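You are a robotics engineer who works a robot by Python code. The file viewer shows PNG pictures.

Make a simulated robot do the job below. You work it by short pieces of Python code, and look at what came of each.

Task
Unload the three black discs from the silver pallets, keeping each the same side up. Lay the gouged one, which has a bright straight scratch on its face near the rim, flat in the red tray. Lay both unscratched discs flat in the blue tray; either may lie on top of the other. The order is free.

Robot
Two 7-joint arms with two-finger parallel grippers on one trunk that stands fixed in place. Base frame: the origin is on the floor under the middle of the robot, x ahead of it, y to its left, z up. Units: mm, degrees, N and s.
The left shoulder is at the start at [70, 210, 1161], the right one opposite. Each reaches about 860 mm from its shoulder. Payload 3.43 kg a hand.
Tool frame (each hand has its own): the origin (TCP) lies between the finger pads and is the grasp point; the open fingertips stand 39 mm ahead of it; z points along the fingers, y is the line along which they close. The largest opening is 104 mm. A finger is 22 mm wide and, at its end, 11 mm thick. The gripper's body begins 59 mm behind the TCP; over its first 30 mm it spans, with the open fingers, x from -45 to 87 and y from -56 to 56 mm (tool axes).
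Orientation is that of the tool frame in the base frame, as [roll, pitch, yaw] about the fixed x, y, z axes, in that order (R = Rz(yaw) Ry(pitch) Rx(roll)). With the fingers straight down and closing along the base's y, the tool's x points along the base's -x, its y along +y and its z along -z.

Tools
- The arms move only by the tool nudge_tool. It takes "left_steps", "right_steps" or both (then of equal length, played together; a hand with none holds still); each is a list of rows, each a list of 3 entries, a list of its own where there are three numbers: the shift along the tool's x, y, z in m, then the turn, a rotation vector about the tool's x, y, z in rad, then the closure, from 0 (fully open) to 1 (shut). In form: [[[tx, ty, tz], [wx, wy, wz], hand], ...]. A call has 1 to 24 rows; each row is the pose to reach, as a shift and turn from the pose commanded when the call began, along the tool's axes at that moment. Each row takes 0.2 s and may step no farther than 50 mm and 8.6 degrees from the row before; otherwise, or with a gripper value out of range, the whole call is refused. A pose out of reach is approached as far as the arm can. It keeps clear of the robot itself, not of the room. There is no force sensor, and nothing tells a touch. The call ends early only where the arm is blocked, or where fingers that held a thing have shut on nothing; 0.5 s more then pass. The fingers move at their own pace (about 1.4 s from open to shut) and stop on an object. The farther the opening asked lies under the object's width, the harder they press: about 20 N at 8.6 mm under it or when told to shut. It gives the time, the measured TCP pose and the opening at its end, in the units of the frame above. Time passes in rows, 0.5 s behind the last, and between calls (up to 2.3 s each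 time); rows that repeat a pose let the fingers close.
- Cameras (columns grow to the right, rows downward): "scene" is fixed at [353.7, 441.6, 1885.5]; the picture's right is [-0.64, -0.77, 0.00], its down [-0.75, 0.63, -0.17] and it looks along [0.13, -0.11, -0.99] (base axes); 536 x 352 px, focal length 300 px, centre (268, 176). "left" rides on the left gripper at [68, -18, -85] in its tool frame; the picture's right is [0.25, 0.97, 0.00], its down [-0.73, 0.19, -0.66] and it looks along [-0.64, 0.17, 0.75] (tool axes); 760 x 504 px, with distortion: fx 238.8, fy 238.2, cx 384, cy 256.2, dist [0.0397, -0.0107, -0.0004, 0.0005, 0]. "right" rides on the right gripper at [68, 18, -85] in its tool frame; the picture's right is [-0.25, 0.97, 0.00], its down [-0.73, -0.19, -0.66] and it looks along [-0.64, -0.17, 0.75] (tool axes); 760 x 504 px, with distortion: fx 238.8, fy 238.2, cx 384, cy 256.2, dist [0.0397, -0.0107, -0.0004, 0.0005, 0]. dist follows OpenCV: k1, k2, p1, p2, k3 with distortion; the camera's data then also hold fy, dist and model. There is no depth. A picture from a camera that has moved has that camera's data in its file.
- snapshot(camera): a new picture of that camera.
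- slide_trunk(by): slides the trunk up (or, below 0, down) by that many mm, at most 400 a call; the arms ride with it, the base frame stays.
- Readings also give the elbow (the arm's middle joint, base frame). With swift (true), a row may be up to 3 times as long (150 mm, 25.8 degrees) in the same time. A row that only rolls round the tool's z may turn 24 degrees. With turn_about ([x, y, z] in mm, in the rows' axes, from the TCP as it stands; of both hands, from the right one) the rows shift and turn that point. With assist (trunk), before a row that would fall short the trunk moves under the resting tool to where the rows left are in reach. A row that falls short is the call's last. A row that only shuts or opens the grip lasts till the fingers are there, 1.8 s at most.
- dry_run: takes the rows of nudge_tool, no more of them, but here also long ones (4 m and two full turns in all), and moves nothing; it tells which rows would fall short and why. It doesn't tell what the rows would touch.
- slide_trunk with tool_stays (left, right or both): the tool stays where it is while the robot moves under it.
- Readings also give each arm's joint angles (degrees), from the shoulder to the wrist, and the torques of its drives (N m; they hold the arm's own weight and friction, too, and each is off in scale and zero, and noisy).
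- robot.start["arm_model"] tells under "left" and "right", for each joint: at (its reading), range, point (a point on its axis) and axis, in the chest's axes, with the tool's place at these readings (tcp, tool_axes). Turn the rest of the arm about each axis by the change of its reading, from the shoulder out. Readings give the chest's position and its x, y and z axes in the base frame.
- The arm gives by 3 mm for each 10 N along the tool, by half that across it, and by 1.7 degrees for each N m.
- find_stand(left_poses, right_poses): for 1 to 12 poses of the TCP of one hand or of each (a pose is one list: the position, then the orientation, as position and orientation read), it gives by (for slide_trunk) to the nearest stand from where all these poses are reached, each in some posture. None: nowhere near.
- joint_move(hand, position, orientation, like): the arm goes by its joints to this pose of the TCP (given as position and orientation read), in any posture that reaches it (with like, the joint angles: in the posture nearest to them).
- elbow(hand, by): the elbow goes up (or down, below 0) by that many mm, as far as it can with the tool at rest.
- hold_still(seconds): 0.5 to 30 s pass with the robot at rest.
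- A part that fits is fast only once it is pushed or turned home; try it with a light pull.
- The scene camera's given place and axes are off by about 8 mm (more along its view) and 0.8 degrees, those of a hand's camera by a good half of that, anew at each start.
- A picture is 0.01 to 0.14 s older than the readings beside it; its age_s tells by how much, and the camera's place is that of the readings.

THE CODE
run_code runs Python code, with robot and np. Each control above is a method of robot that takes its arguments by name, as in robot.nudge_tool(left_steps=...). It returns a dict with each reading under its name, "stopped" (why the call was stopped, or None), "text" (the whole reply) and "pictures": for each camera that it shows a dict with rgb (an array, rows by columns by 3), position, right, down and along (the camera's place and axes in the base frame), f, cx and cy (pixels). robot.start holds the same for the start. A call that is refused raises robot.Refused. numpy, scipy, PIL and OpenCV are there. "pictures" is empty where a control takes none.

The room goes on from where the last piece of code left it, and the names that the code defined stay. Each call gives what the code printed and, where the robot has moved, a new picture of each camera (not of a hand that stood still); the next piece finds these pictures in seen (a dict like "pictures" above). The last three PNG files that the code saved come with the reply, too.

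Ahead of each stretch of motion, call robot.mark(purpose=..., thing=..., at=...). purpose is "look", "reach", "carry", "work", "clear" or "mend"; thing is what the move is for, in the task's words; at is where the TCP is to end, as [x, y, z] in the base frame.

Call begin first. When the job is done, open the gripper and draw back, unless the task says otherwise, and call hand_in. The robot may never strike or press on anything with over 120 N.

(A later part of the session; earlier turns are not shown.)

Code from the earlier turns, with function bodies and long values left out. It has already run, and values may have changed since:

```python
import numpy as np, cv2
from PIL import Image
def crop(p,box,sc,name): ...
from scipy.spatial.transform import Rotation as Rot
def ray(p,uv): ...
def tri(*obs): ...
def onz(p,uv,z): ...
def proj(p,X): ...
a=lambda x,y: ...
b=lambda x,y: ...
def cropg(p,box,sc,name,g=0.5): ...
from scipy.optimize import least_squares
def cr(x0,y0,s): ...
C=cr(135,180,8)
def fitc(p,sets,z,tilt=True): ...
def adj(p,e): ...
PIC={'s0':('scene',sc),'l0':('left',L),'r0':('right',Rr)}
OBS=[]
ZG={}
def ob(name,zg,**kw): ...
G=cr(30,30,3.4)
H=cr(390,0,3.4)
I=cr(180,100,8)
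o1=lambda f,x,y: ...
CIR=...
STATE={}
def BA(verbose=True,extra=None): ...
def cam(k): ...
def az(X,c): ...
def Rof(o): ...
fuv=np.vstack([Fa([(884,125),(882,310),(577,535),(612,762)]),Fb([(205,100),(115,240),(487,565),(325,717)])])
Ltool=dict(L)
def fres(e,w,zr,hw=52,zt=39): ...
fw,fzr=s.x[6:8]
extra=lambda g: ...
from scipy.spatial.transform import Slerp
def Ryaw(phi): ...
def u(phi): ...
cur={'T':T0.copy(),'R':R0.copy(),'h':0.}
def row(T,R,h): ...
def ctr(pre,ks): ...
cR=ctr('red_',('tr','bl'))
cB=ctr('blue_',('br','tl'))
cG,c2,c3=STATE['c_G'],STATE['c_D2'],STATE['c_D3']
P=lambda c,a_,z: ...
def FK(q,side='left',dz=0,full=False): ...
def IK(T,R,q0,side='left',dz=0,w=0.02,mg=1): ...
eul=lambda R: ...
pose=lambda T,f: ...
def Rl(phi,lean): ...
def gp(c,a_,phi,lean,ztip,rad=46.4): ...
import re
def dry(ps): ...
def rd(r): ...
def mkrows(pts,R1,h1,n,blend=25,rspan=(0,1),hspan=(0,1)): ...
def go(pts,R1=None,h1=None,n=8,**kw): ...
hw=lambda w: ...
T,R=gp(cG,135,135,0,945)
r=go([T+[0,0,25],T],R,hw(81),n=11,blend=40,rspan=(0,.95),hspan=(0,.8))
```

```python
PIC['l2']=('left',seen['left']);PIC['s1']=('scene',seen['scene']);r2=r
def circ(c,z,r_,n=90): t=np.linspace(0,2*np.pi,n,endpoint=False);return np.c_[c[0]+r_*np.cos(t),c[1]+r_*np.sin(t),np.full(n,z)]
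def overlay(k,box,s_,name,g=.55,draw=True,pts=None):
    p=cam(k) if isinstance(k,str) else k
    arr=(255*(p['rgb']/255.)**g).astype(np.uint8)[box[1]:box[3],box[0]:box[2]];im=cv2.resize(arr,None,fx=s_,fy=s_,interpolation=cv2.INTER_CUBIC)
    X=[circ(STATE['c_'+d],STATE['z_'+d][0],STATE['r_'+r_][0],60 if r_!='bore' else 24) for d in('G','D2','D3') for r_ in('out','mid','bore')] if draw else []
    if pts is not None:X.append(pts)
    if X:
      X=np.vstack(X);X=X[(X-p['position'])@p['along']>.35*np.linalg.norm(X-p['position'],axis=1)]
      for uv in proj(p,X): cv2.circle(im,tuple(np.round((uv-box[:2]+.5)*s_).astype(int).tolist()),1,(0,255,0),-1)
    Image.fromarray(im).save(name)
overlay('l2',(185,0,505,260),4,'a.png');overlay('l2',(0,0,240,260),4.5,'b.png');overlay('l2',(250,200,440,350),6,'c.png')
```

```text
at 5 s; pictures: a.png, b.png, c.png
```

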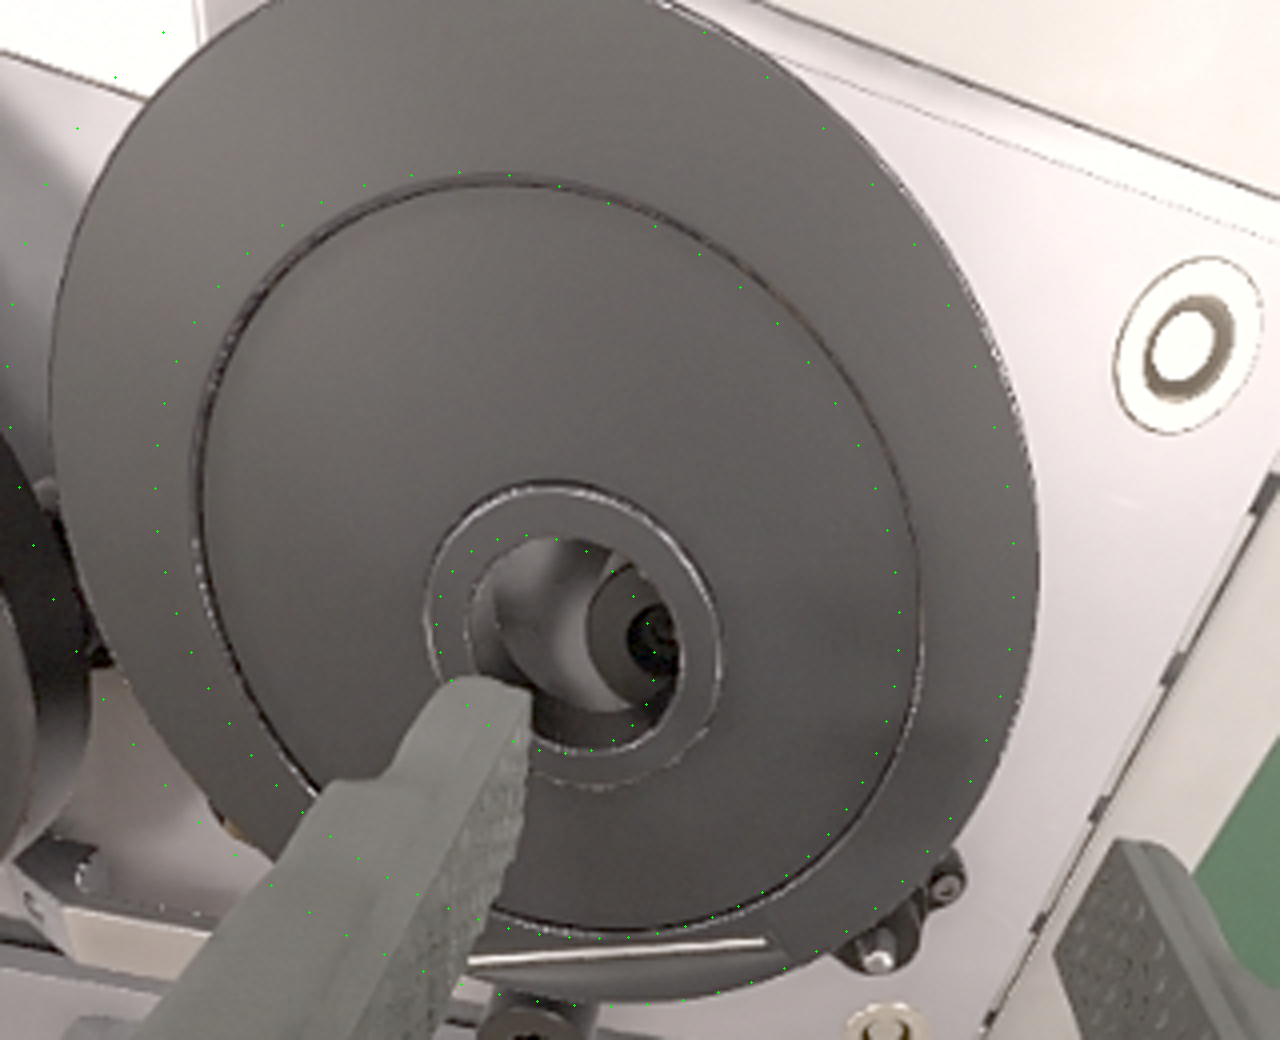

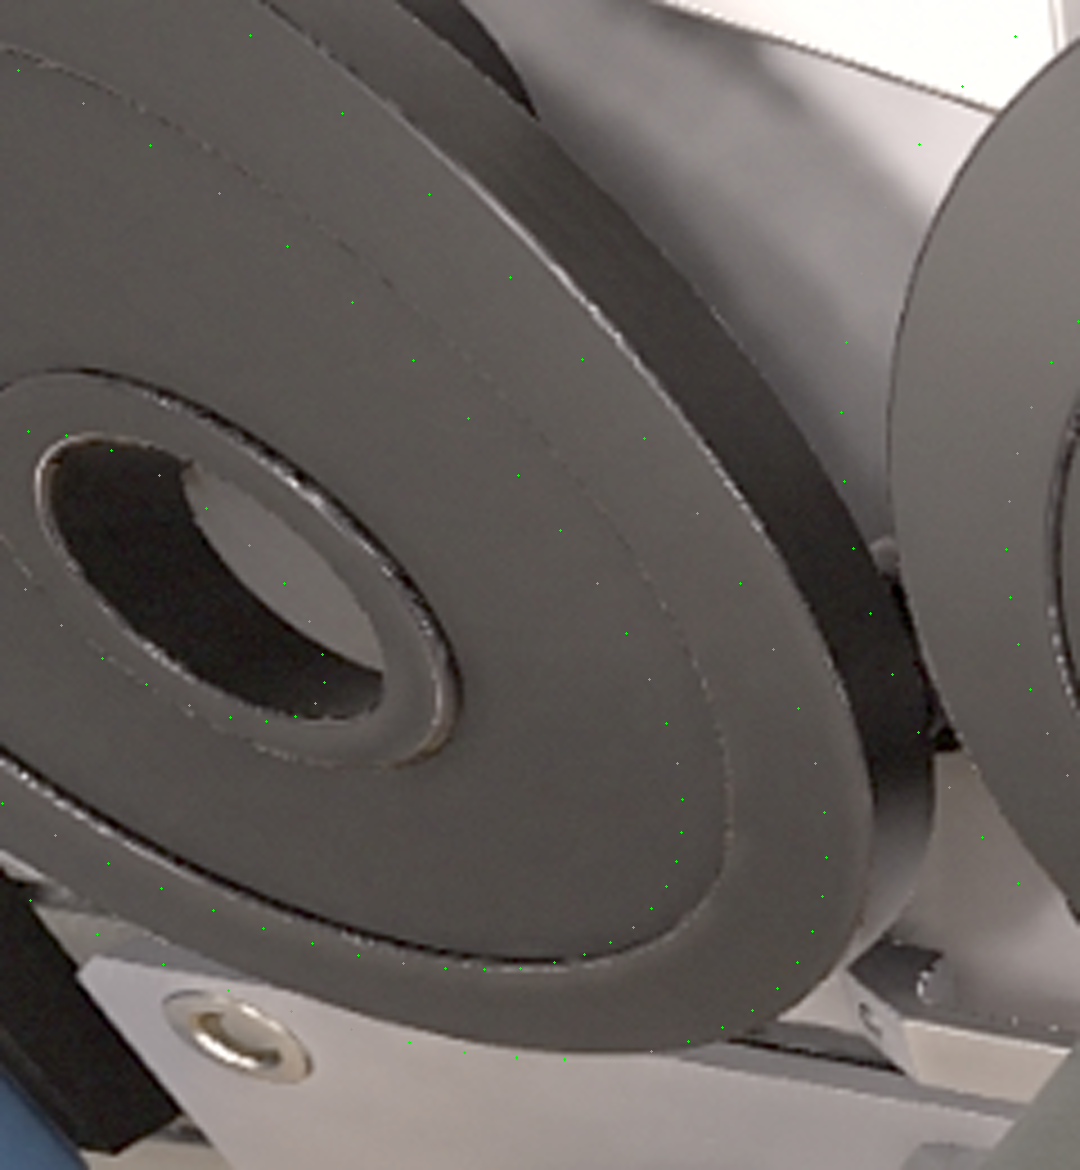

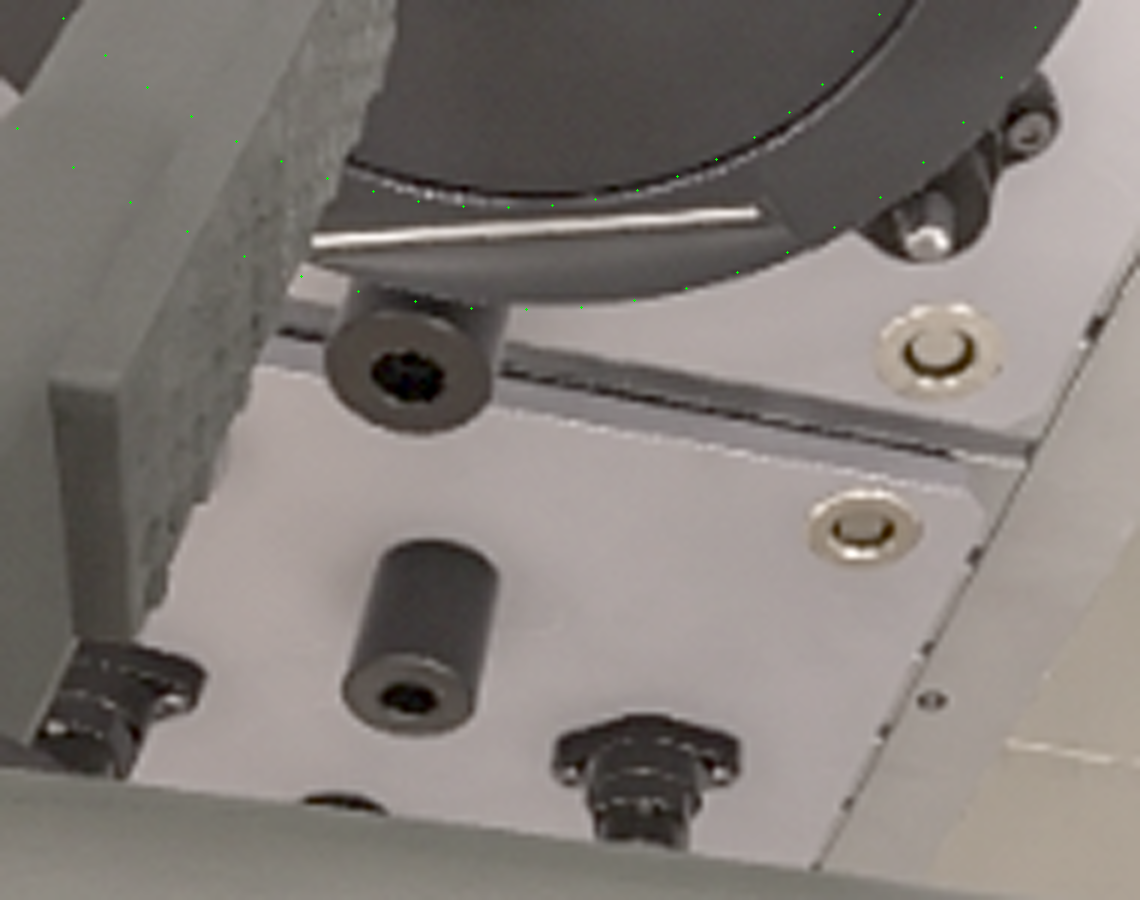

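```python
def BA(verbose=True,extra=None):
    idx={};x0=[]
    def add(k,v):
        if k not in idx:
            v=np.atleast_1d(STATE.get(k,v));idx[k]=slice(len(x0),len(x0)+len(v));x0.extend(v)
    for c in('scene','left','right'):add('cam_'+c,np.zeros(6))
    for k,(c,p) in PIC.items():
        if c!='scene': add('pic_'+k,np.zeros(6))
    for n,k,uv in OBS:
        X=onz(PIC[k][1],uv,870);add('p_'+n,X[:2]);add('z_'+ZG.get(n,n),[870.])
    for d,r,k,pts in CIR:
        add('c_'+d,onz(PIC[k][1],pts.mean(0),905)[:2]);add('z_'+d,[905.]);add('r_'+r.replace('bot',''),[50.])
        if r not in('out','mid'):add('dz_'+r,[0.])
    labels=[]
    def res(x):
        g=lambda k:x[idx[k]];r=[];labels.clear()
        for c,st,sr in(('scene',np.array([6,6,10]),.6),('left',3.,.35),('right',3.,.35)):
            e=g('cam_'+c);r+=[e[:3]/st,e[3:]/sr];labels.extend([c,c])
        cams={}
        for k,(c,p) in PIC.items():
            e=g('cam_'+c)
            if c!='scene':
                e2=g('pic_'+k);r+=[e2[:3]/.5,e2[3:]/.1];e=e+e2;labels.extend([k,k])
            cams[k]=adj(p,e)
        for k in PIC:
            os_=[o for o in OBS if o[1]==k]
            if not os_: continue
            X=np.array([np.r_[g('p_'+n),g('z_'+ZG.get(n,n))] for n,_,_ in os_])
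            w=np.array([.5 if n.startswith(('red','blue','mat')) else 1 for n,_,_ in os_])[:,None]
            r.append(((proj(cams[k],X)-np.array([o[2] for o in os_]))*w).ravel()/.4);labels.append('pts'+k)
        for (d,rr,k,pts),nn in zip(CIR,NN):
            p=cams[k];dd=nn@np.array([p['right'],p['down'],p['along']]);z=g('z_'+d)[0]+(g('dz_'+rr)[0] if 'dz_'+rr in idx else 0);o=p['position']
            X=o+dd*((z-o[2])/dd[:,2])[:,None];c=np.r_[g('c_'+d),z];v=X-c;n_=np.linalg.norm(v,axis=1)
            rad=g('r_'+rr.replace('bot',''))[0];u=v/n_[:,None];t=np.stack([-u[:,1],u[:,0],0*u[:,0]],1)
            Y=c+u*rad;pp=proj(p,np.vstack([Y,Y+t]));p1=pp[:len(Y)];tt=pp[len(Y):]-p1;tt/=np.linalg.norm(tt,axis=1)[:,None]
            e=pts-p1;r.append((e[:,0]*tt[:,1]-e[:,1]*tt[:,0])/.7);labels.append(d+rr+k)
        if extra: r.append(np.atleast_1d(extra(g)));labels.append('extra')
        res.parts=r
        return np.concatenate(r)
    NN=[]
    for d,rr,k,pts in CIR:
        p=dict(PIC[k][1]);p.update(right=[1,0,0],down=[0,1,0],along=[0,0,1]);NN.append(np.array([ray(p,uv)[1] for uv in pts]))
    s=least_squares(res,np.array(x0,float),x_scale='jac',max_nfev=20)
    s=least_squares(res,s.x,loss='soft_l1',f_scale=2,x_scale='jac',max_nfev=20)
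    sd=np.sqrt(np.diag(np.linalg.pinv(s.jac.T@s.jac)));res(s.x)
    for k in idx:
        STATE[k]=s.x[idx[k]]
        if verbose and not k.startswith(('p_',)) or verbose==2: print(k,STATE[k].round(2),'+-',sd[idx[k]].round(2))
    print({l:round(float(np.sqrt(np.mean(p**2))),1) for l,p in zip(labels,res.parts)})
A2=cr(185,0,4);B2=cr(0,0,4.5);C2=cr(250,200,6)
ob('bR_bl','pal',l2=o1(C2,939,351));ob('bL_br','pal',l2=o1(C2,863,529));ob('post1','post',l2=o1(C2,409,374));ob('post2','post',l2=o1(C2,408,697));ob('scr1','tab',l2=o1(C2,931,701))
ob('bL_tr','pal',l2=o1(B2,240,1037));ob('bR_br','pal',l2=o1(A2,1187,349),s0=o1(C,1057,1130))
CIR+=[('G','out','l2',A2([(272,0),(145,100),(80,225),(49,400),(65,540),(120,670),(205,795),(850,938),(950,848),(1015,720),(1040,570),(1020,420),(950,255),(860,135),(740,38),(670,0)])),
('G','mid','l2',A2([(500,173),(340,215),(240,315),(192,480),(205,620),(300,785),(520,926),(630,937),(740,918),(850,848),(910,730),(924,620),(895,455),(810,320),(660,212)])),
('G','bore','l2',A2([(466,630),(490,570),(550,537),(620,553),(668,610),(683,670),(660,725),(600,752),(545,742)])),
('D2','out','l2',B2([(262,0),(400,113),(500,210),(600,318),(700,447),(790,575),(850,715),(873,820),(855,930),(790,1012),(680,1050),(540,1050),(400,1025),(250,977),(100,905)])),
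('D2','mid','l2',B2([(10,50),(170,120),(385,280),(540,435),(665,605),(722,740),(728,850),(680,930),(590,964),(480,965),(350,940),(200,882),(50,797)])),
('D2','bore','l2',B2([(40,490),(55,450),(100,435),(190,460),(280,523),(350,600),(383,680),(365,712),(310,720),(230,698),(150,652),(80,580)])),
('D2','borebot','l2',B2([(186,490),(210,545),(260,603),(320,648),(375,670)])),
('G','borebot','l2',A2([(495,605),(510,655),(550,697),(600,711)])),
('D2','outbot','l2',B2([(400,0),(535,115),(650,240),(770,390),(850,515)]))]
BA(True,extra)
```

```text
cam_scene [-6.02  0.28 -3.82  0.61 -0.45 -0.02] +- [4.11 3.91 3.24 0.21 0.24 0.15]
cam_left [-4.92  1.73  1.32  0.1   0.37  0.01] +- [0.36 0.32 0.39 0.12 0.13 0.12]
cam_right [-1.52 -3.01  4.32 -0.21  0.15 -0.25] +- [2.32 2.23 1.91 0.21 0.22 0.16]
pic_l0 [ 0.19 -0.11 -0.62 -0.02  0.08  0.02] +- [0.47 0.46 0.51 0.08 0.09 0.08]
pic_r0 [-0.04 -0.08  0.1  -0.02  0.01 -0.02] +- [0.5 0.5 0.5 0.1 0.1 0.1]
pic_l1 [-0.  0. -0.  0. -0. -0.] +- [0.5 0.5 0.5 0.1 0.1 0.1]
pic_l2 [-0.45 -0.01  0.28  0.02 -0.05 -0.03] +- [0.53 0.44 0.49 0.08 0.09 0.08]
z_pal [845.07] +- [1.54]
z_post [879.36] +- [1.35]
z_tab [827.65] +- [1.72]
z_box [913.55] +- [1.88]
z_redrim [869.37] +- [2.07]
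z_bluerim [892.71] +- [1.69]
z_mat [840.46] +- [2.22]
c_G [258.65 616.33] +- [0.61 0.7 ]
z_G [897.83] +- [1.05]
r_out [79.77] +- [0.31]
r_mid [60.9] +- [0.24]
r_bore [18.22] +- [0.11]
dz_bore [-0.07] +- [0.21]
c_D2 [398.1  513.54] +- [0.91 0.64]
z_D2 [898.35] +- [1.11]
c_D3 [597.2  666.74] +- [2.39 1.82]
z_D3 [897.66] +- [2.17]
dz_borebot [6.42] +- [0.7]
dz_outbot [-18.98] +- [0.44]
{'scene': 0.7, 'left': 0.6, 'right': 0.6, 'l0': 0.5, 'r0': 0.2, 'l1': 0.0, 'l2': 0.4, 'ptss0': 0.5, 'ptsl0': 0.6, 'ptsr0': 0.4, 'ptsl2': 0.4, 'Goutl0': 0.7, 'Gmidl0': 1.1, 'Gborel0': 0.9, 'D2outl0': 1.1, 'D2midl0': 0.6, 'D2borel0': 0.5, 'Gouts0': 0.7, 'D2outs0': 0.7, 'D3outs0': 0.7, 'D3outl0': 0.8, 'D3borel0': 0.6, 'Goutl2': 0.6, 'Gmidl2': 1.1, 'Gborel2': 0.6, 'D2outl2': 0.6, 'D2midl2': 0.6, 'D2borel2': 0.6, 'D2borebotl2': 7.7, 'Gborebotl2': 17.5, 'D2outbotl2': 1.1, 'extra': 0.4}
at 5 s; pictures: none, as the robot has not moved
```

```python
STATE['dz_borebot']=np.array([-19.]);BA(True,extra)
cropg(seen['scene'],(140,180,290,275),8,'a.png',.6)
# finger check at this opening
Rm=Rof(r2['left_orientation']);Tm=np.array(r2['left_position'])
def fpts(Tm,Rm,w): return np.array([Tm+Rm@[sx*fw,sy*w/2,z] for sy in(-1,1) for z in(39,fzr) for sx in(1,-1)])
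overlay('l2',(230,140,540,350),4,'b.png',pts=fpts(Tm,Rm,80.8))
```

```text
cam_scene [-6.59  0.9  -3.33  0.63 -0.39 -0.  ] +- [4.13 3.91 3.23 0.21 0.24 0.15]
cam_left [-4.81  1.84  1.31  0.16  0.33  0.02] +- [0.35 0.32 0.39 0.12 0.13 0.12]
cam_right [-1.65 -3.04  3.96 -0.18  0.13 -0.25] +- [2.33 2.23 1.89 0.21 0.22 0.16]
pic_l0 [ 0.2  -0.07 -0.61 -0.02  0.08  0.02] +- [0.47 0.45 0.51 0.08 0.09 0.08]
pic_r0 [-0.04 -0.08  0.09 -0.01  0.01 -0.02] +- [0.5 0.5 0.5 0.1 0.1 0.1]
pic_l1 [ 0. -0.  0.  0.  0. -0.] +- [0.5 0.5 0.5 0.1 0.1 0.1]
pic_l2 [-0.45 -0.05  0.28  0.03 -0.06 -0.03] +- [0.53 0.44 0.49 0.09 0.09 0.08]
z_pal [845.29] +- [1.53]
z_post [879.39] +- [1.34]
z_tab [827.75] +- [1.72]
z_box [913.51] +- [1.88]
z_redrim [869.54] +- [2.07]
z_bluerim [892.78] +- [1.68]
z_mat [840.61] +- [2.21]
c_G [258.58 616.09] +- [0.61 0.7 ]
z_G [898.19] +- [1.05]
r_out [79.67] +- [0.31]
r_mid [60.82] +- [0.24]
r_bore [18.35] +- [0.11]
dz_bore [0.01] +- [0.21]
c_D2 [397.88 513.37] +- [0.9  0.64]
z_D2 [898.42] +- [1.1]
c_D3 [596.95 666.37] +- [2.39 1.81]
z_D3 [897.45] +- [2.17]
dz_borebot [-18.54] +- [0.33]
dz_outbot [-18.95] +- [0.44]
{'scene': 0.7, 'left': 0.6, 'right': 0.6, 'l0': 0.5, 'r0': 0.2, 'l1': 0.0, 'l2': 0.4, 'ptss0': 0.5, 'ptsl0': 0.6, 'ptsr0': 0.4, 'ptsl2': 0.4, 'Goutl0': 0.7, 'Gmidl0': 1.1, 'Gborel0': 0.9, 'D2outl0': 1.1, 'D2midl0': 0.6, 'D2borel0': 0.4, 'Gouts0': 0.7, 'D2outs0': 0.7, 'D3outs0': 0.7, 'D3outl0': 0.8, 'D3borel0': 0.7, 'Goutl2': 0.6, 'Gmidl2': 1.1, 'Gborel2': 0.6, 'D2outl2': 0.6, 'D2midl2': 0.5, 'D2borel2': 0.5, 'D2borebotl2': 0.8, 'Gborebotl2': 0.5, 'D2outbotl2': 1.1, 'extra': 0.4}
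at 5 s; pictures: a.png, b.png
```

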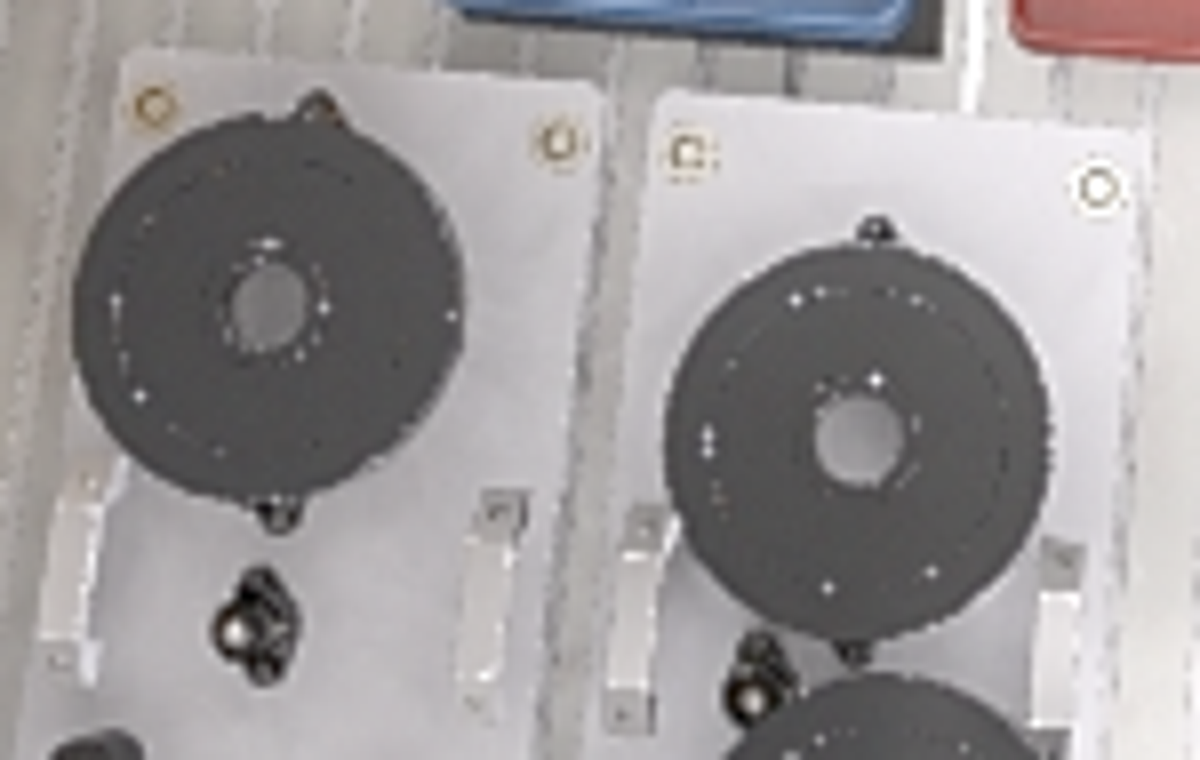

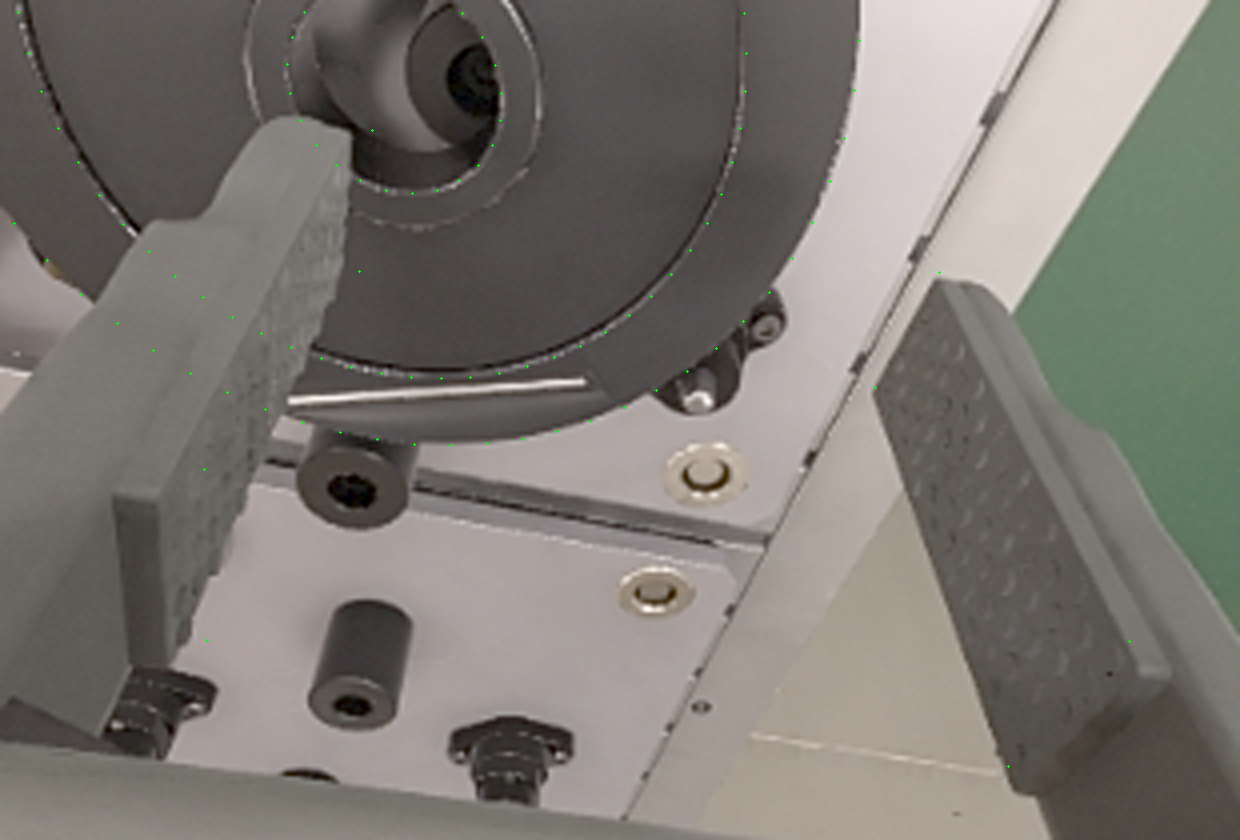

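```python
fuv2=cr(230,140,4)([(352,132),(345,285),(160,492),(172,667),(938,280),(873,397),(1141,680),(1016,795)])
Lt=adj(Ltool,STATE['cam_left'])
def ffit(uv,w):
  for j,sy in enumerate((-1,1)):
    f=lambda q:(proj(Lt,np.array([[sx*fw+q[0],q[1],z+q[2]] for z in(39,fzr) for sx in(1,-1)]))-uv[4*j:4*j+4]).ravel()
    s=least_squares(f,[0,sy*w/2,0]);print(s.x.round(1),s.fun.round(1))
ffit(fuv,104);ffit(fuv2,81)
```

```text
[ -0.5 -52.4   0.6] [-0.3 -0.2 -0.6 -0.6 -0.3  0.4  0.9  0. ]
[ 0.5 51.6 -0.4] [-0.2 -0.2  0.5  0.3  0.4 -0.  -0.7 -0.1]
[ -0.1 -40.9  -3.9] [-0.2  0.4 -1.3 -1.9  0.6  0.7  0.2  0.1]
[ 0.1 40.5 -4.9] [ 0.4  0.1  0.3  0.3  0.  -1.2 -0.6  1.1]
at 5 s; pictures: none, as the robot has not moved
```

```python
def sync(r): cur.update(T=np.array(r['left_position'],float),R=Rof(r['left_orientation']))
cG=STATE['c_G'].copy()
TG=np.r_[cG+47.2*u(135),916.5]
sync(r2)
robot.mark(purpose='reach',thing='gouged black disc',at=list(map(float,TG)))
r=go([TG+[0,0,35],TG],Ryaw(135),n=6,blend=12)
```

```text
stopped None
time 6.1
left_position [226.4, 646.6, 916.6]
left_orientation [179.9, 0.1, -135.1]
left_gripper_width 80.8
left_joint angles [21.0, 119.7, -48.2, 97.4, -62.3, 24.2, 130.8]
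left_joint torques [2.91, 17.61, 4.62, -2.84, -0.07, -0.22, 0.02]
chest position [1.8, 2.6, 1114.1]
err [ 1.2 -2.9  0.1] [ 0.14 -0.   -0.1 ]
at 6 s; pictures: scene, left
```

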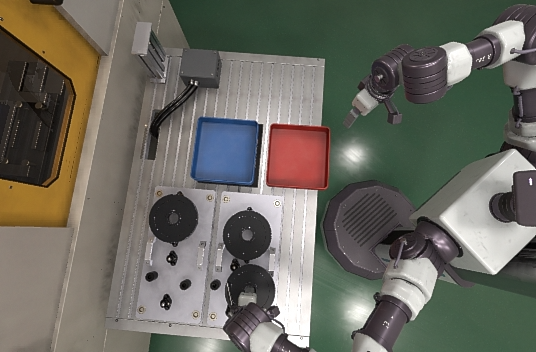

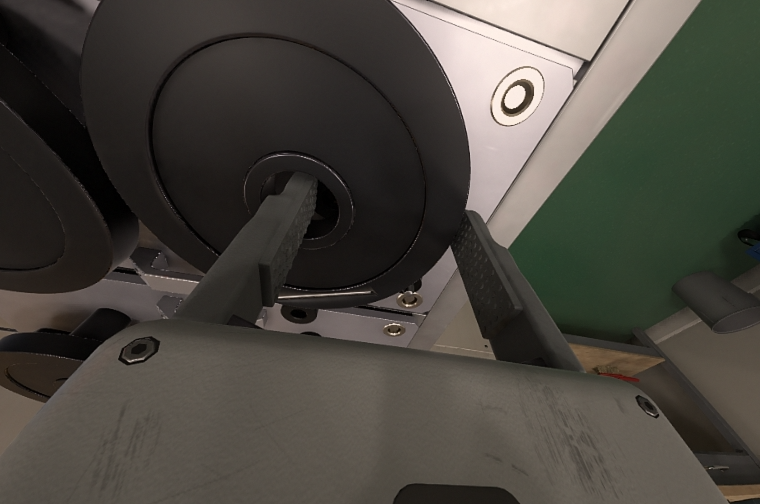

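```python
PIC['l3']=('left',seen['left']);r3=r
overlay('l3',(200,60,540,330),3.7,'a.png')
```

```text
at 6 s; pictures: a.png
```

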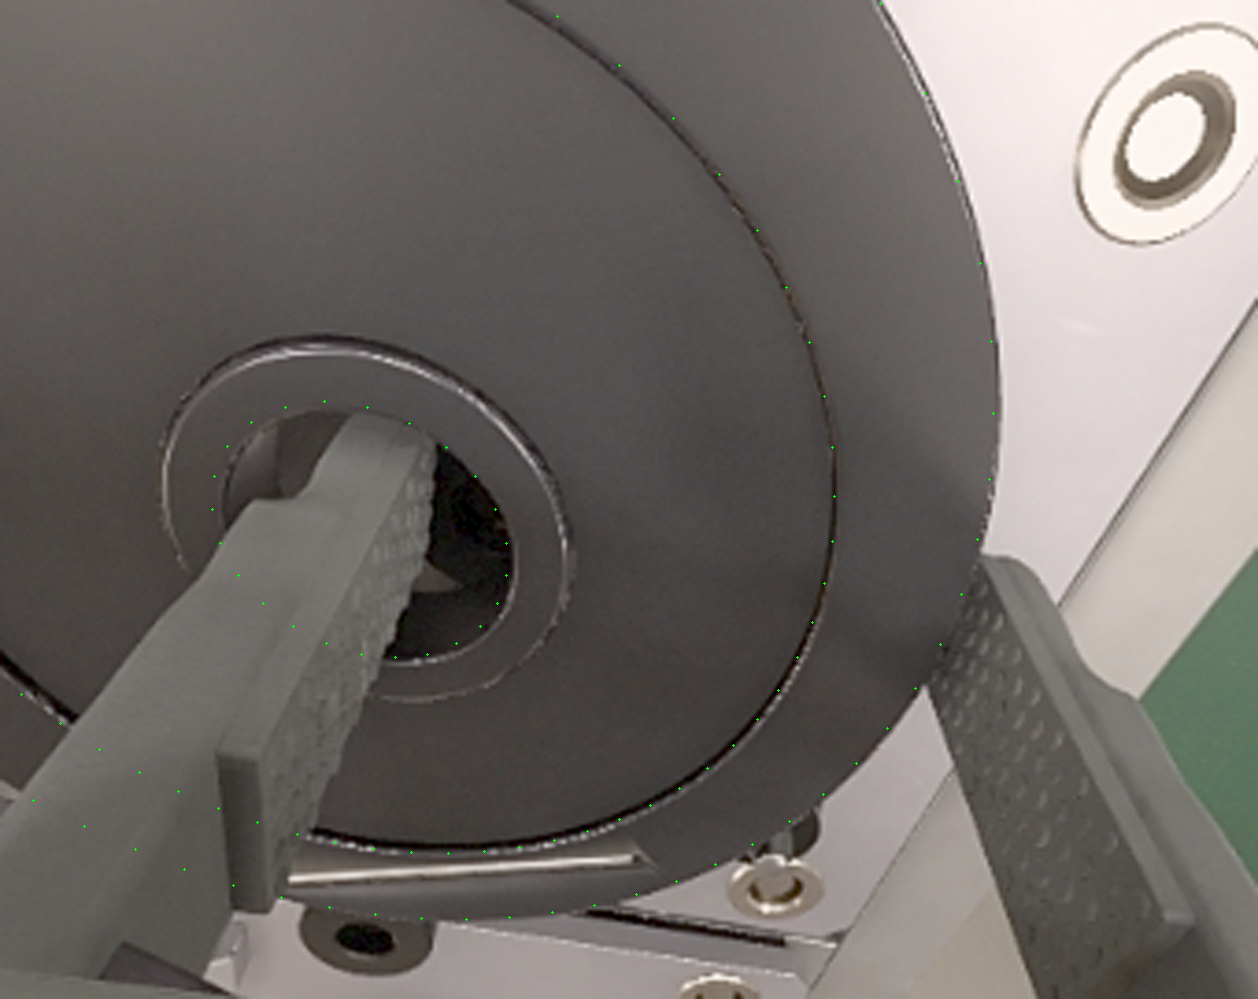

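```python
sync(r3)
Tc=cur['T']+np.array([-1.,2.2,0])
rows=[row(Tc,Ryaw(135),hw(70)),row(Tc,Ryaw(135),hw(48))]
r=robot.nudge_tool(left_steps=rows);cur.update(T=Tc,R=Ryaw(135),h=hw(48));rd(r);rG=r
pG=robot.snapshot(camera='left')['pictures']['left']
if 58<r['left_gripper_width']<69:
    T=Tc+[0,0,55]
    robot.mark(purpose='carry',thing='gouged black disc',at=list(map(float,T)))
    r=go([T],n=5)
```

```text
stopped None
time 7.0
left_position [224.3, 650.3, 915.4]
left_orientation [-179.4, 0.0, -134.5]
left_gripper_width 65.7
left_joint angles [21.4, 119.6, -48.8, 96.6, -62.1, 24.8, 130.5]
left_joint torques [2.74, 17.97, 5.59, -3.62, 0.23, -0.32, 0.09]
chest position [1.8, 2.6, 1114.0]
stopped None
time 8.5
left_position [225.6, 653.9, 970.2]
left_orientation [179.9, -0.1, -134.7]
left_gripper_width 65.7
left_joint angles [18.4, 124.8, -42.6, 94.7, -66.8, 30.7, 128.0]
left_joint torques [4.74, 21.32, 6.64, -5.05, 0.18, 0.18, 0.08]
chest position [4.1, 3.5, 1113.3]
err [ 0.2  5.1 -1.4] [-0.    0.14  0.3 ]
at 9 s; pictures: scene, left
```

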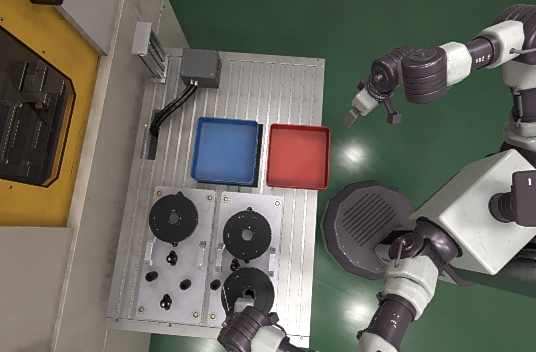

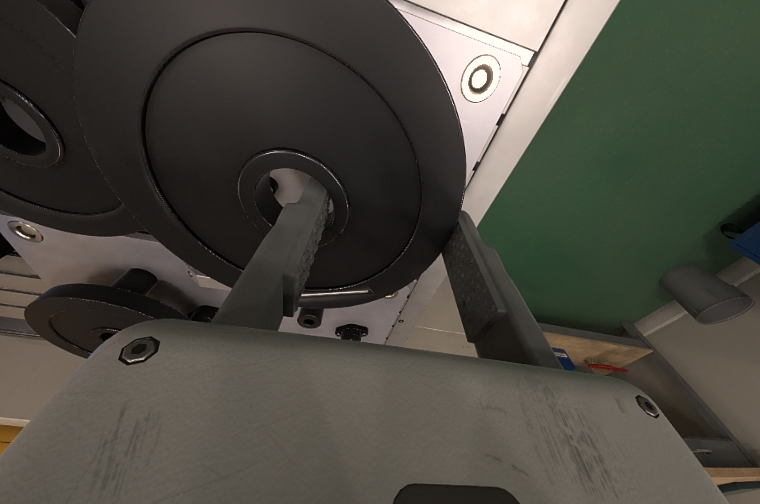

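```python
r4=r;p4=seen['left']
def cmp(p,q,name,box=(60,0,560,340),s_=2.5):
    g=lambda p:(255*(p['rgb'].mean(2)/255.)**.5).astype(np.uint8)
    crop(np.dstack([g(p),g(q),g(q)]),box,s_,name)
cmp(pG,p4,'a.png')
cR=ctr('red_',('tr','bl'));cB=ctr('blue_',('br','tl'));print(cR,cB)
s0,l0,r0=cam('s0'),cam('l0'),cam('r0')
print('red floor',tri((s0,o1(I,1170,260)),(l0,o1(G,197,408))), tri((s0,o1(I,1152,700)),(l0,o1(G,450,112))))
print('blue floor',tri((s0,o1(I,178,178)),(l0,o1(G,945,992))),tri((s0,o1(I,121,628)),(l0,o1(G,1165,905)),(r0,o1(H,1125,582))))
print({k:v.round(1) for k,v in STATE.items() if k.startswith(('p_red','p_blue'))})
```

```text
[491.55241075 204.42394386] [669.99066424 390.23032862]
red floor (array([498.2,  60.5, 833.6]), [0.9, 0.9]) (array([353.6, 211.5, 865. ]), [1.3, 1.3])
blue floor (array([812.6, 386.1, 859.5]), [0.9, 0.9]) (array([662.3, 522.3, 867.7]), [9.5, 10.5, 5.9])
{'p_red_br': array([349.7, 201.9]), 'p_red_tr': array([498. ,  56.2]), 'p_red_bl': array([485.1, 352.7]), 'p_blue_br': array([523.4, 392.5]), 'p_blue_bl': array([662.5, 534.6]), 'p_blue_tl': array([816.6, 388. ])}
at 9 s; pictures: a.png
```

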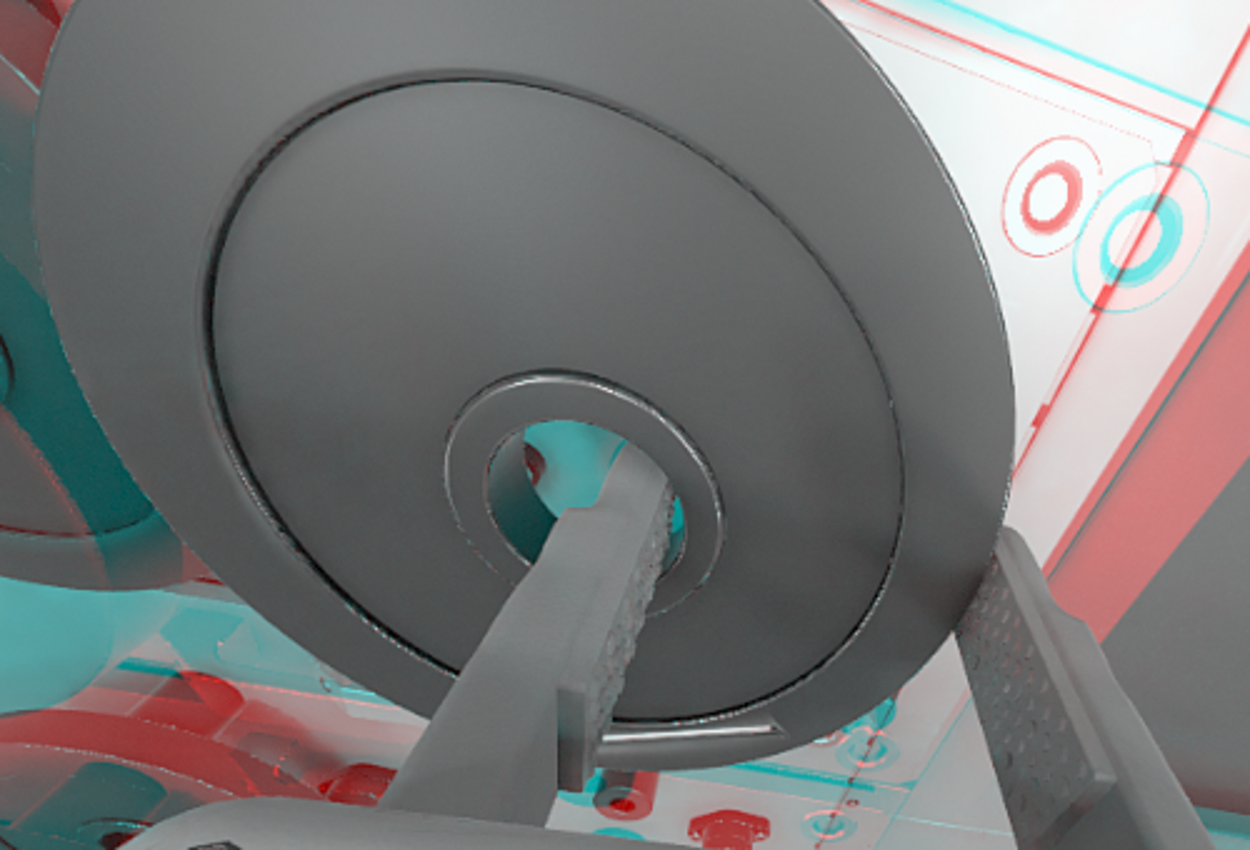

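```python
sync(r4);cur['T']=cur['T']+[0,-2,0]
TR=np.r_[cR+47.3*u(90),867.]
robot.mark(purpose='carry',thing='gouged black disc to the red tray',at=list(map(float,TR)))
r=go([np.r_[TR[:2],972],np.r_[TR[:2],922]],Ryaw(90),n=18,blend=40,rspan=(0,.9))
```

```text
stopped None
time 12.5
left_position [491.7, 251.4, 926.0]
left_orientation [-179.9, 0.8, -180.0]
left_gripper_width 65.7
left_joint angles [-52.1, 144.5, 46.7, 110.2, -61.5, 20.9, 158.7]
left_joint torques [20.09, 1.68, 7.25, -3.96, 0.38, 0.09, 0.06]
chest position [5.2, 1.2, 1115.8]
err [ 0.1 -0.3  4. ] [-0.1 -0.8 -0. ]
at 13 s; pictures: scene, left
```

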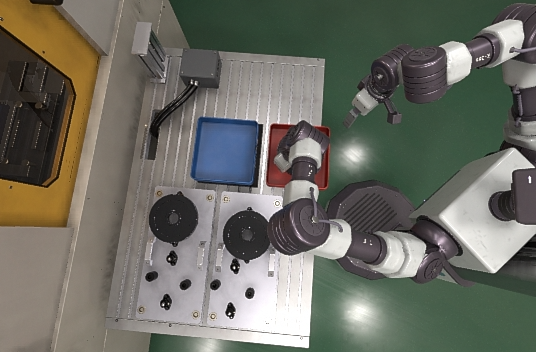

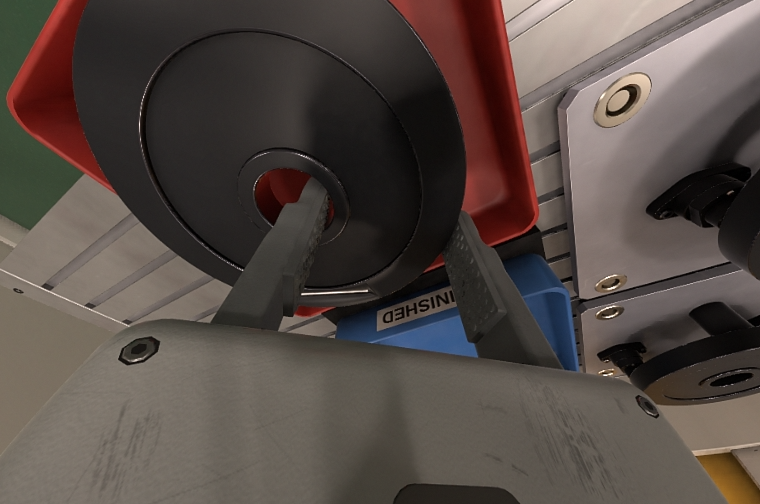

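```python
r5=r;PIC['l5']=('left',seen['left'])
allp=lambda:np.array([np.r_[v,STATE['z_'+ZG.get(k[2:],k[2:])]] for k,v in STATE.items() if k.startswith('p_')])
overlay('l5',(440,50,760,420),3.4,'a.png',.7,pts=allp());overlay('l5',(0,40,200,330),4,'b.png',.7,pts=allp());cmp(pG,seen['left'],'c.png',s_=2)
```

```text
at 13 s; pictures: a.png, b.png, c.png
```

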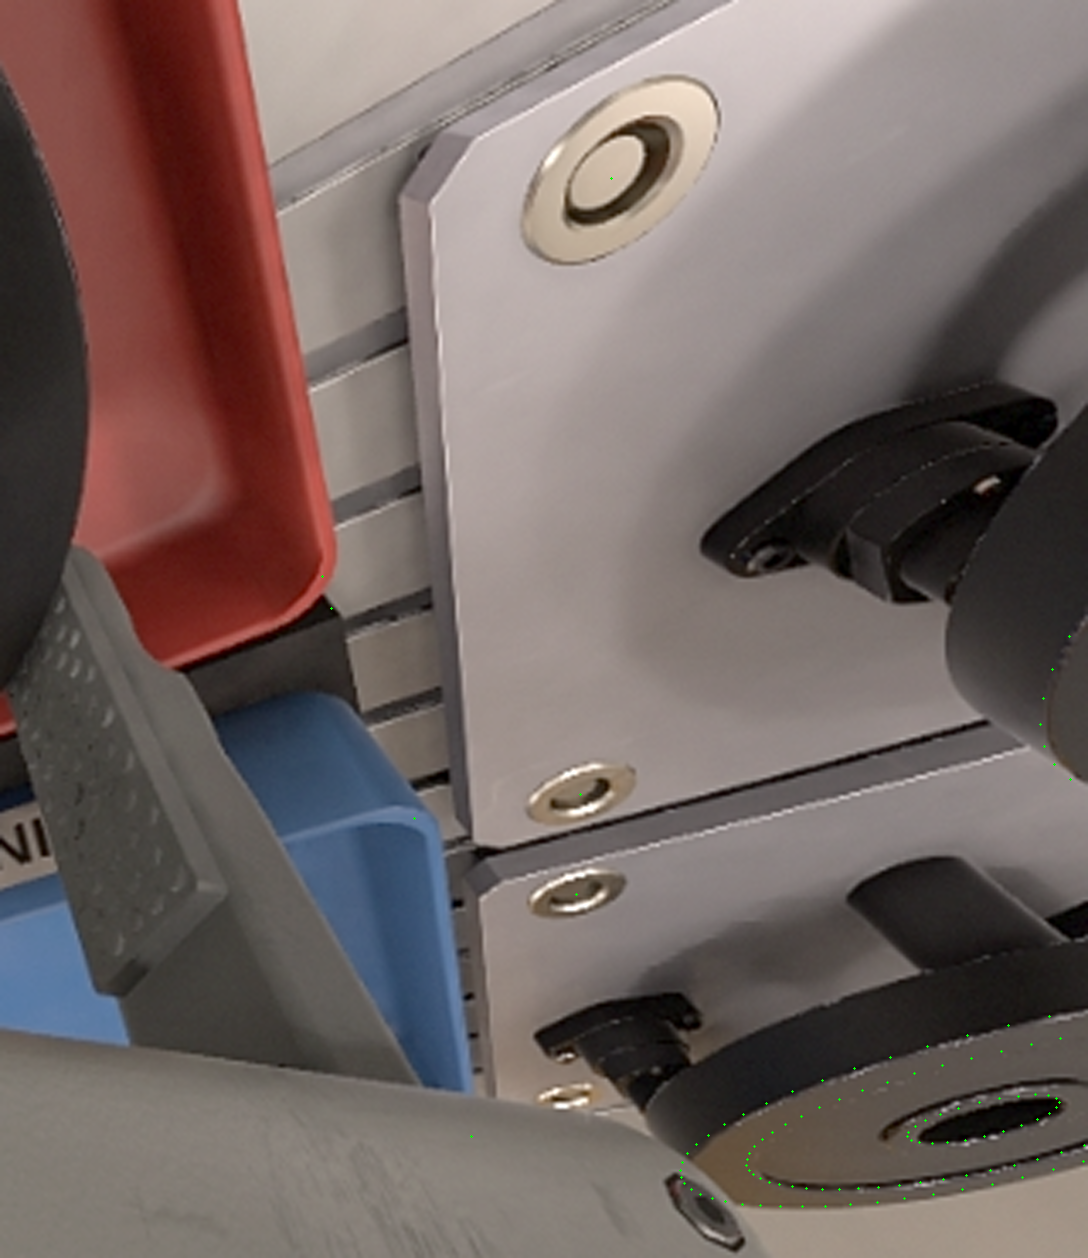

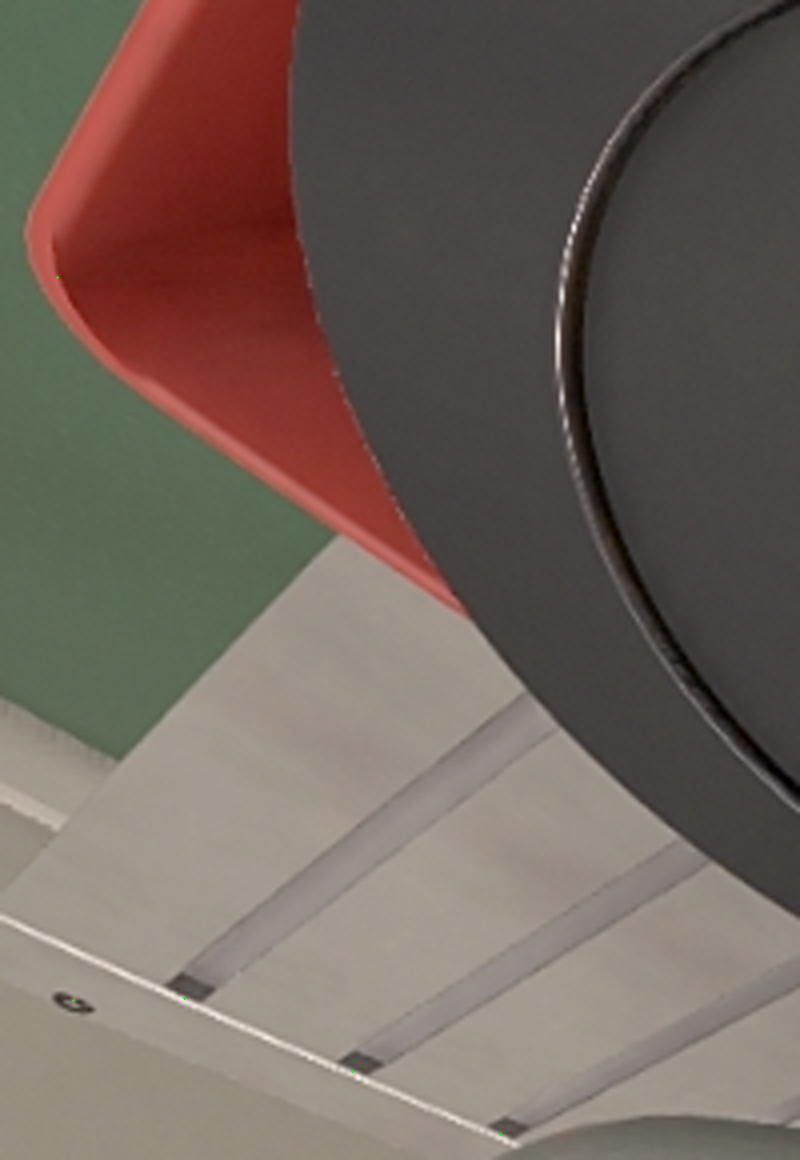

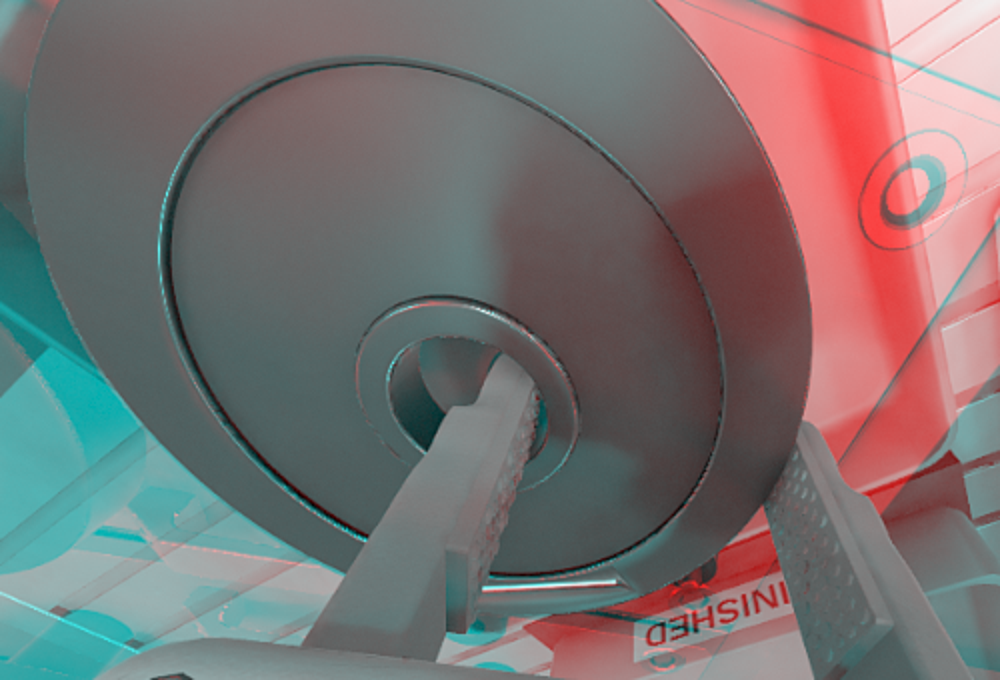

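```python
A5=cr(440,50,3.4);B5=cr(0,40,4)
ob('bR_tr','pal',l5=o1(A5,621,172));ob('bR_tl','pal',l5=o1(A5,581,795));ob('bL_tr','pal',l5=o1(A5,577,894));ob('bL_tl','pal',l5=o1(A5,566,1097),s0=o1(C,195,107))
ob('scr3','tab',l5=o1(B5,73,1002));ob('sl1','tab',l5=o1(B5,184,999));ob('sl2','tab',l5=o1(B5,355,1073));ob('sl3','tab',l5=o1(B5,502,1137))
ob('mat_br','mat',l5=o1(A5,339,614));ob('blue_br','bluerim',l5=o1(A5,412,816));ob('red_bl','redrim',l5=o1(A5,322,580))
CIR+=[('D3','bore','l5',A5([(914,1136),(950,1113),(1000,1100),(1045,1097),(1065,1107),(1030,1129),(980,1142),(935,1146)])),('D3','out','l5',A5([(740,1120),(830,1075),(930,1042),(1050,1017),(830,1207),(950,1196),(1060,1174)]))]
BA(True,extra)
cR=ctr('red_',('tr','bl'));cB=ctr('blue_',('br','tl'));print(cR,cB)
zt=STATE['z_tab'][0]+3+36-1
sync(r5)
TR=np.r_[cR+47.3*u(90),zt];print(TR)
assert 863<zt<870
robot.mark(purpose='carry',thing='gouged black disc into the red tray',at=list(map(float,TR)))
r=go([TR],Ryaw(90),n=7)
cmp(pG,robot.snapshot(camera='left')['pictures']['left'],'c.png',s_=2)
```

```text
cam_scene [-6.96  0.78 -2.25  0.61 -0.37  0.  ] +- [3.97 3.71 2.11 0.2  0.22 0.11]
cam_left [-4.75  1.87  1.3   0.17  0.3   0.02] +- [0.29 0.29 0.39 0.1  0.1  0.09]
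cam_right [-0.72 -3.05  4.25 -0.16  0.1  -0.25] +- [1.61 2.   1.55 0.2  0.18 0.15]
pic_l0 [ 0.21 -0.1  -0.6  -0.03  0.11  0.01] +- [0.43 0.41 0.44 0.07 0.07 0.06]
pic_r0 [-0.02 -0.08  0.1  -0.01  0.01 -0.02] +- [0.5 0.5 0.5 0.1 0.1 0.1]
pic_l1 [-0.  0.  0.  0.  0.  0.] +- [0.5 0.5 0.5 0.1 0.1 0.1]
pic_l2 [-0.42 -0.03  0.25  0.03 -0.07 -0.03] +- [0.51 0.43 0.45 0.08 0.08 0.07]
pic_l3 [ 0. -0. -0.  0.  0. -0.] +- [0.5 0.5 0.5 0.1 0.1 0.1]
pic_l5 [-0.04  0.    0.01  0.02 -0.01  0.01] +- [0.47 0.45 0.46 0.08 0.07 0.07]
z_pal [845.61] +- [0.76]
z_post [879.68] +- [0.96]
z_tab [828.57] +- [1.1]
z_box [913.63] +- [1.6]
z_redrim [870.43] +- [1.67]
z_bluerim [892.39] +- [1.05]
z_mat [842.57] +- [1.53]
c_G [258.56 616.01] +- [0.57 0.62]
z_G [898.3] +- [0.74]
r_out [79.65] +- [0.22]
r_mid [60.79] +- [0.18]
r_bore [18.34] +- [0.1]
dz_bore [0.15] +- [0.18]
c_D2 [397.77 513.29] +- [0.63 0.5 ]
z_D2 [898.58] +- [0.75]
c_D3 [595.91 665.61] +- [1.19 1.1 ]
z_D3 [898.22] +- [0.88]
dz_borebot [-18.46] +- [0.31]
dz_outbot [-18.91] +- [0.44]
{'scene': 0.7, 'left': 0.6, 'right': 0.5, 'l0': 0.6, 'r0': 0.1, 'l1': 0.0, 'l2': 0.5, 'l3': 0.0, 'l5': 0.1, 'ptss0': 0.5, 'ptsl0': 0.6, 'ptsr0': 0.5, 'ptsl2': 0.4, 'ptsl5': 0.4, 'Goutl0': 0.7, 'Gmidl0': 1.1, 'Gborel0': 0.9, 'D2outl0': 1.1, 'D2midl0': 0.6, 'D2borel0': 0.4, 'Gouts0': 0.7, 'D2outs0': 0.8, 'D3outs0': 0.7, 'D3outl0': 0.9, 'D3borel0': 0.7, 'Goutl2': 0.6, 'Gmidl2': 1.1, 'Gborel2': 0.6, 'D2outl2': 0.6, 'D2midl2': 0.5, 'D2borel2': 0.5, 'D2borebotl2': 0.7, 'Gborebotl2': 0.5, 'D2outbotl2': 1.1, 'D3borel5': 0.6, 'D3outl5': 1.4, 'extra': 0.4}
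[491.54816325 204.72720921] [670.01049902 390.14515072]
[491.54816325 252.02720921 866.57108374]
stopped None
time 14.2
left_position [489.9, 251.1, 867.4]
left_orientation [-179.8, -0.2, -179.9]
left_gripper_width 65.7
left_joint angles [-59.3, 145.1, 44.7, 109.0, -57.2, 15.2, 158.6]
left_joint torques [19.68, 1.56, 6.93, -2.71, 0.08, -0.02, 0.11]
chest position [5.2, 1.0, 1115.8]
err [-1.6 -0.9  0.8] [-0.2  0.2  0.1]
at 14 s; pictures: scene, left, c.png
```

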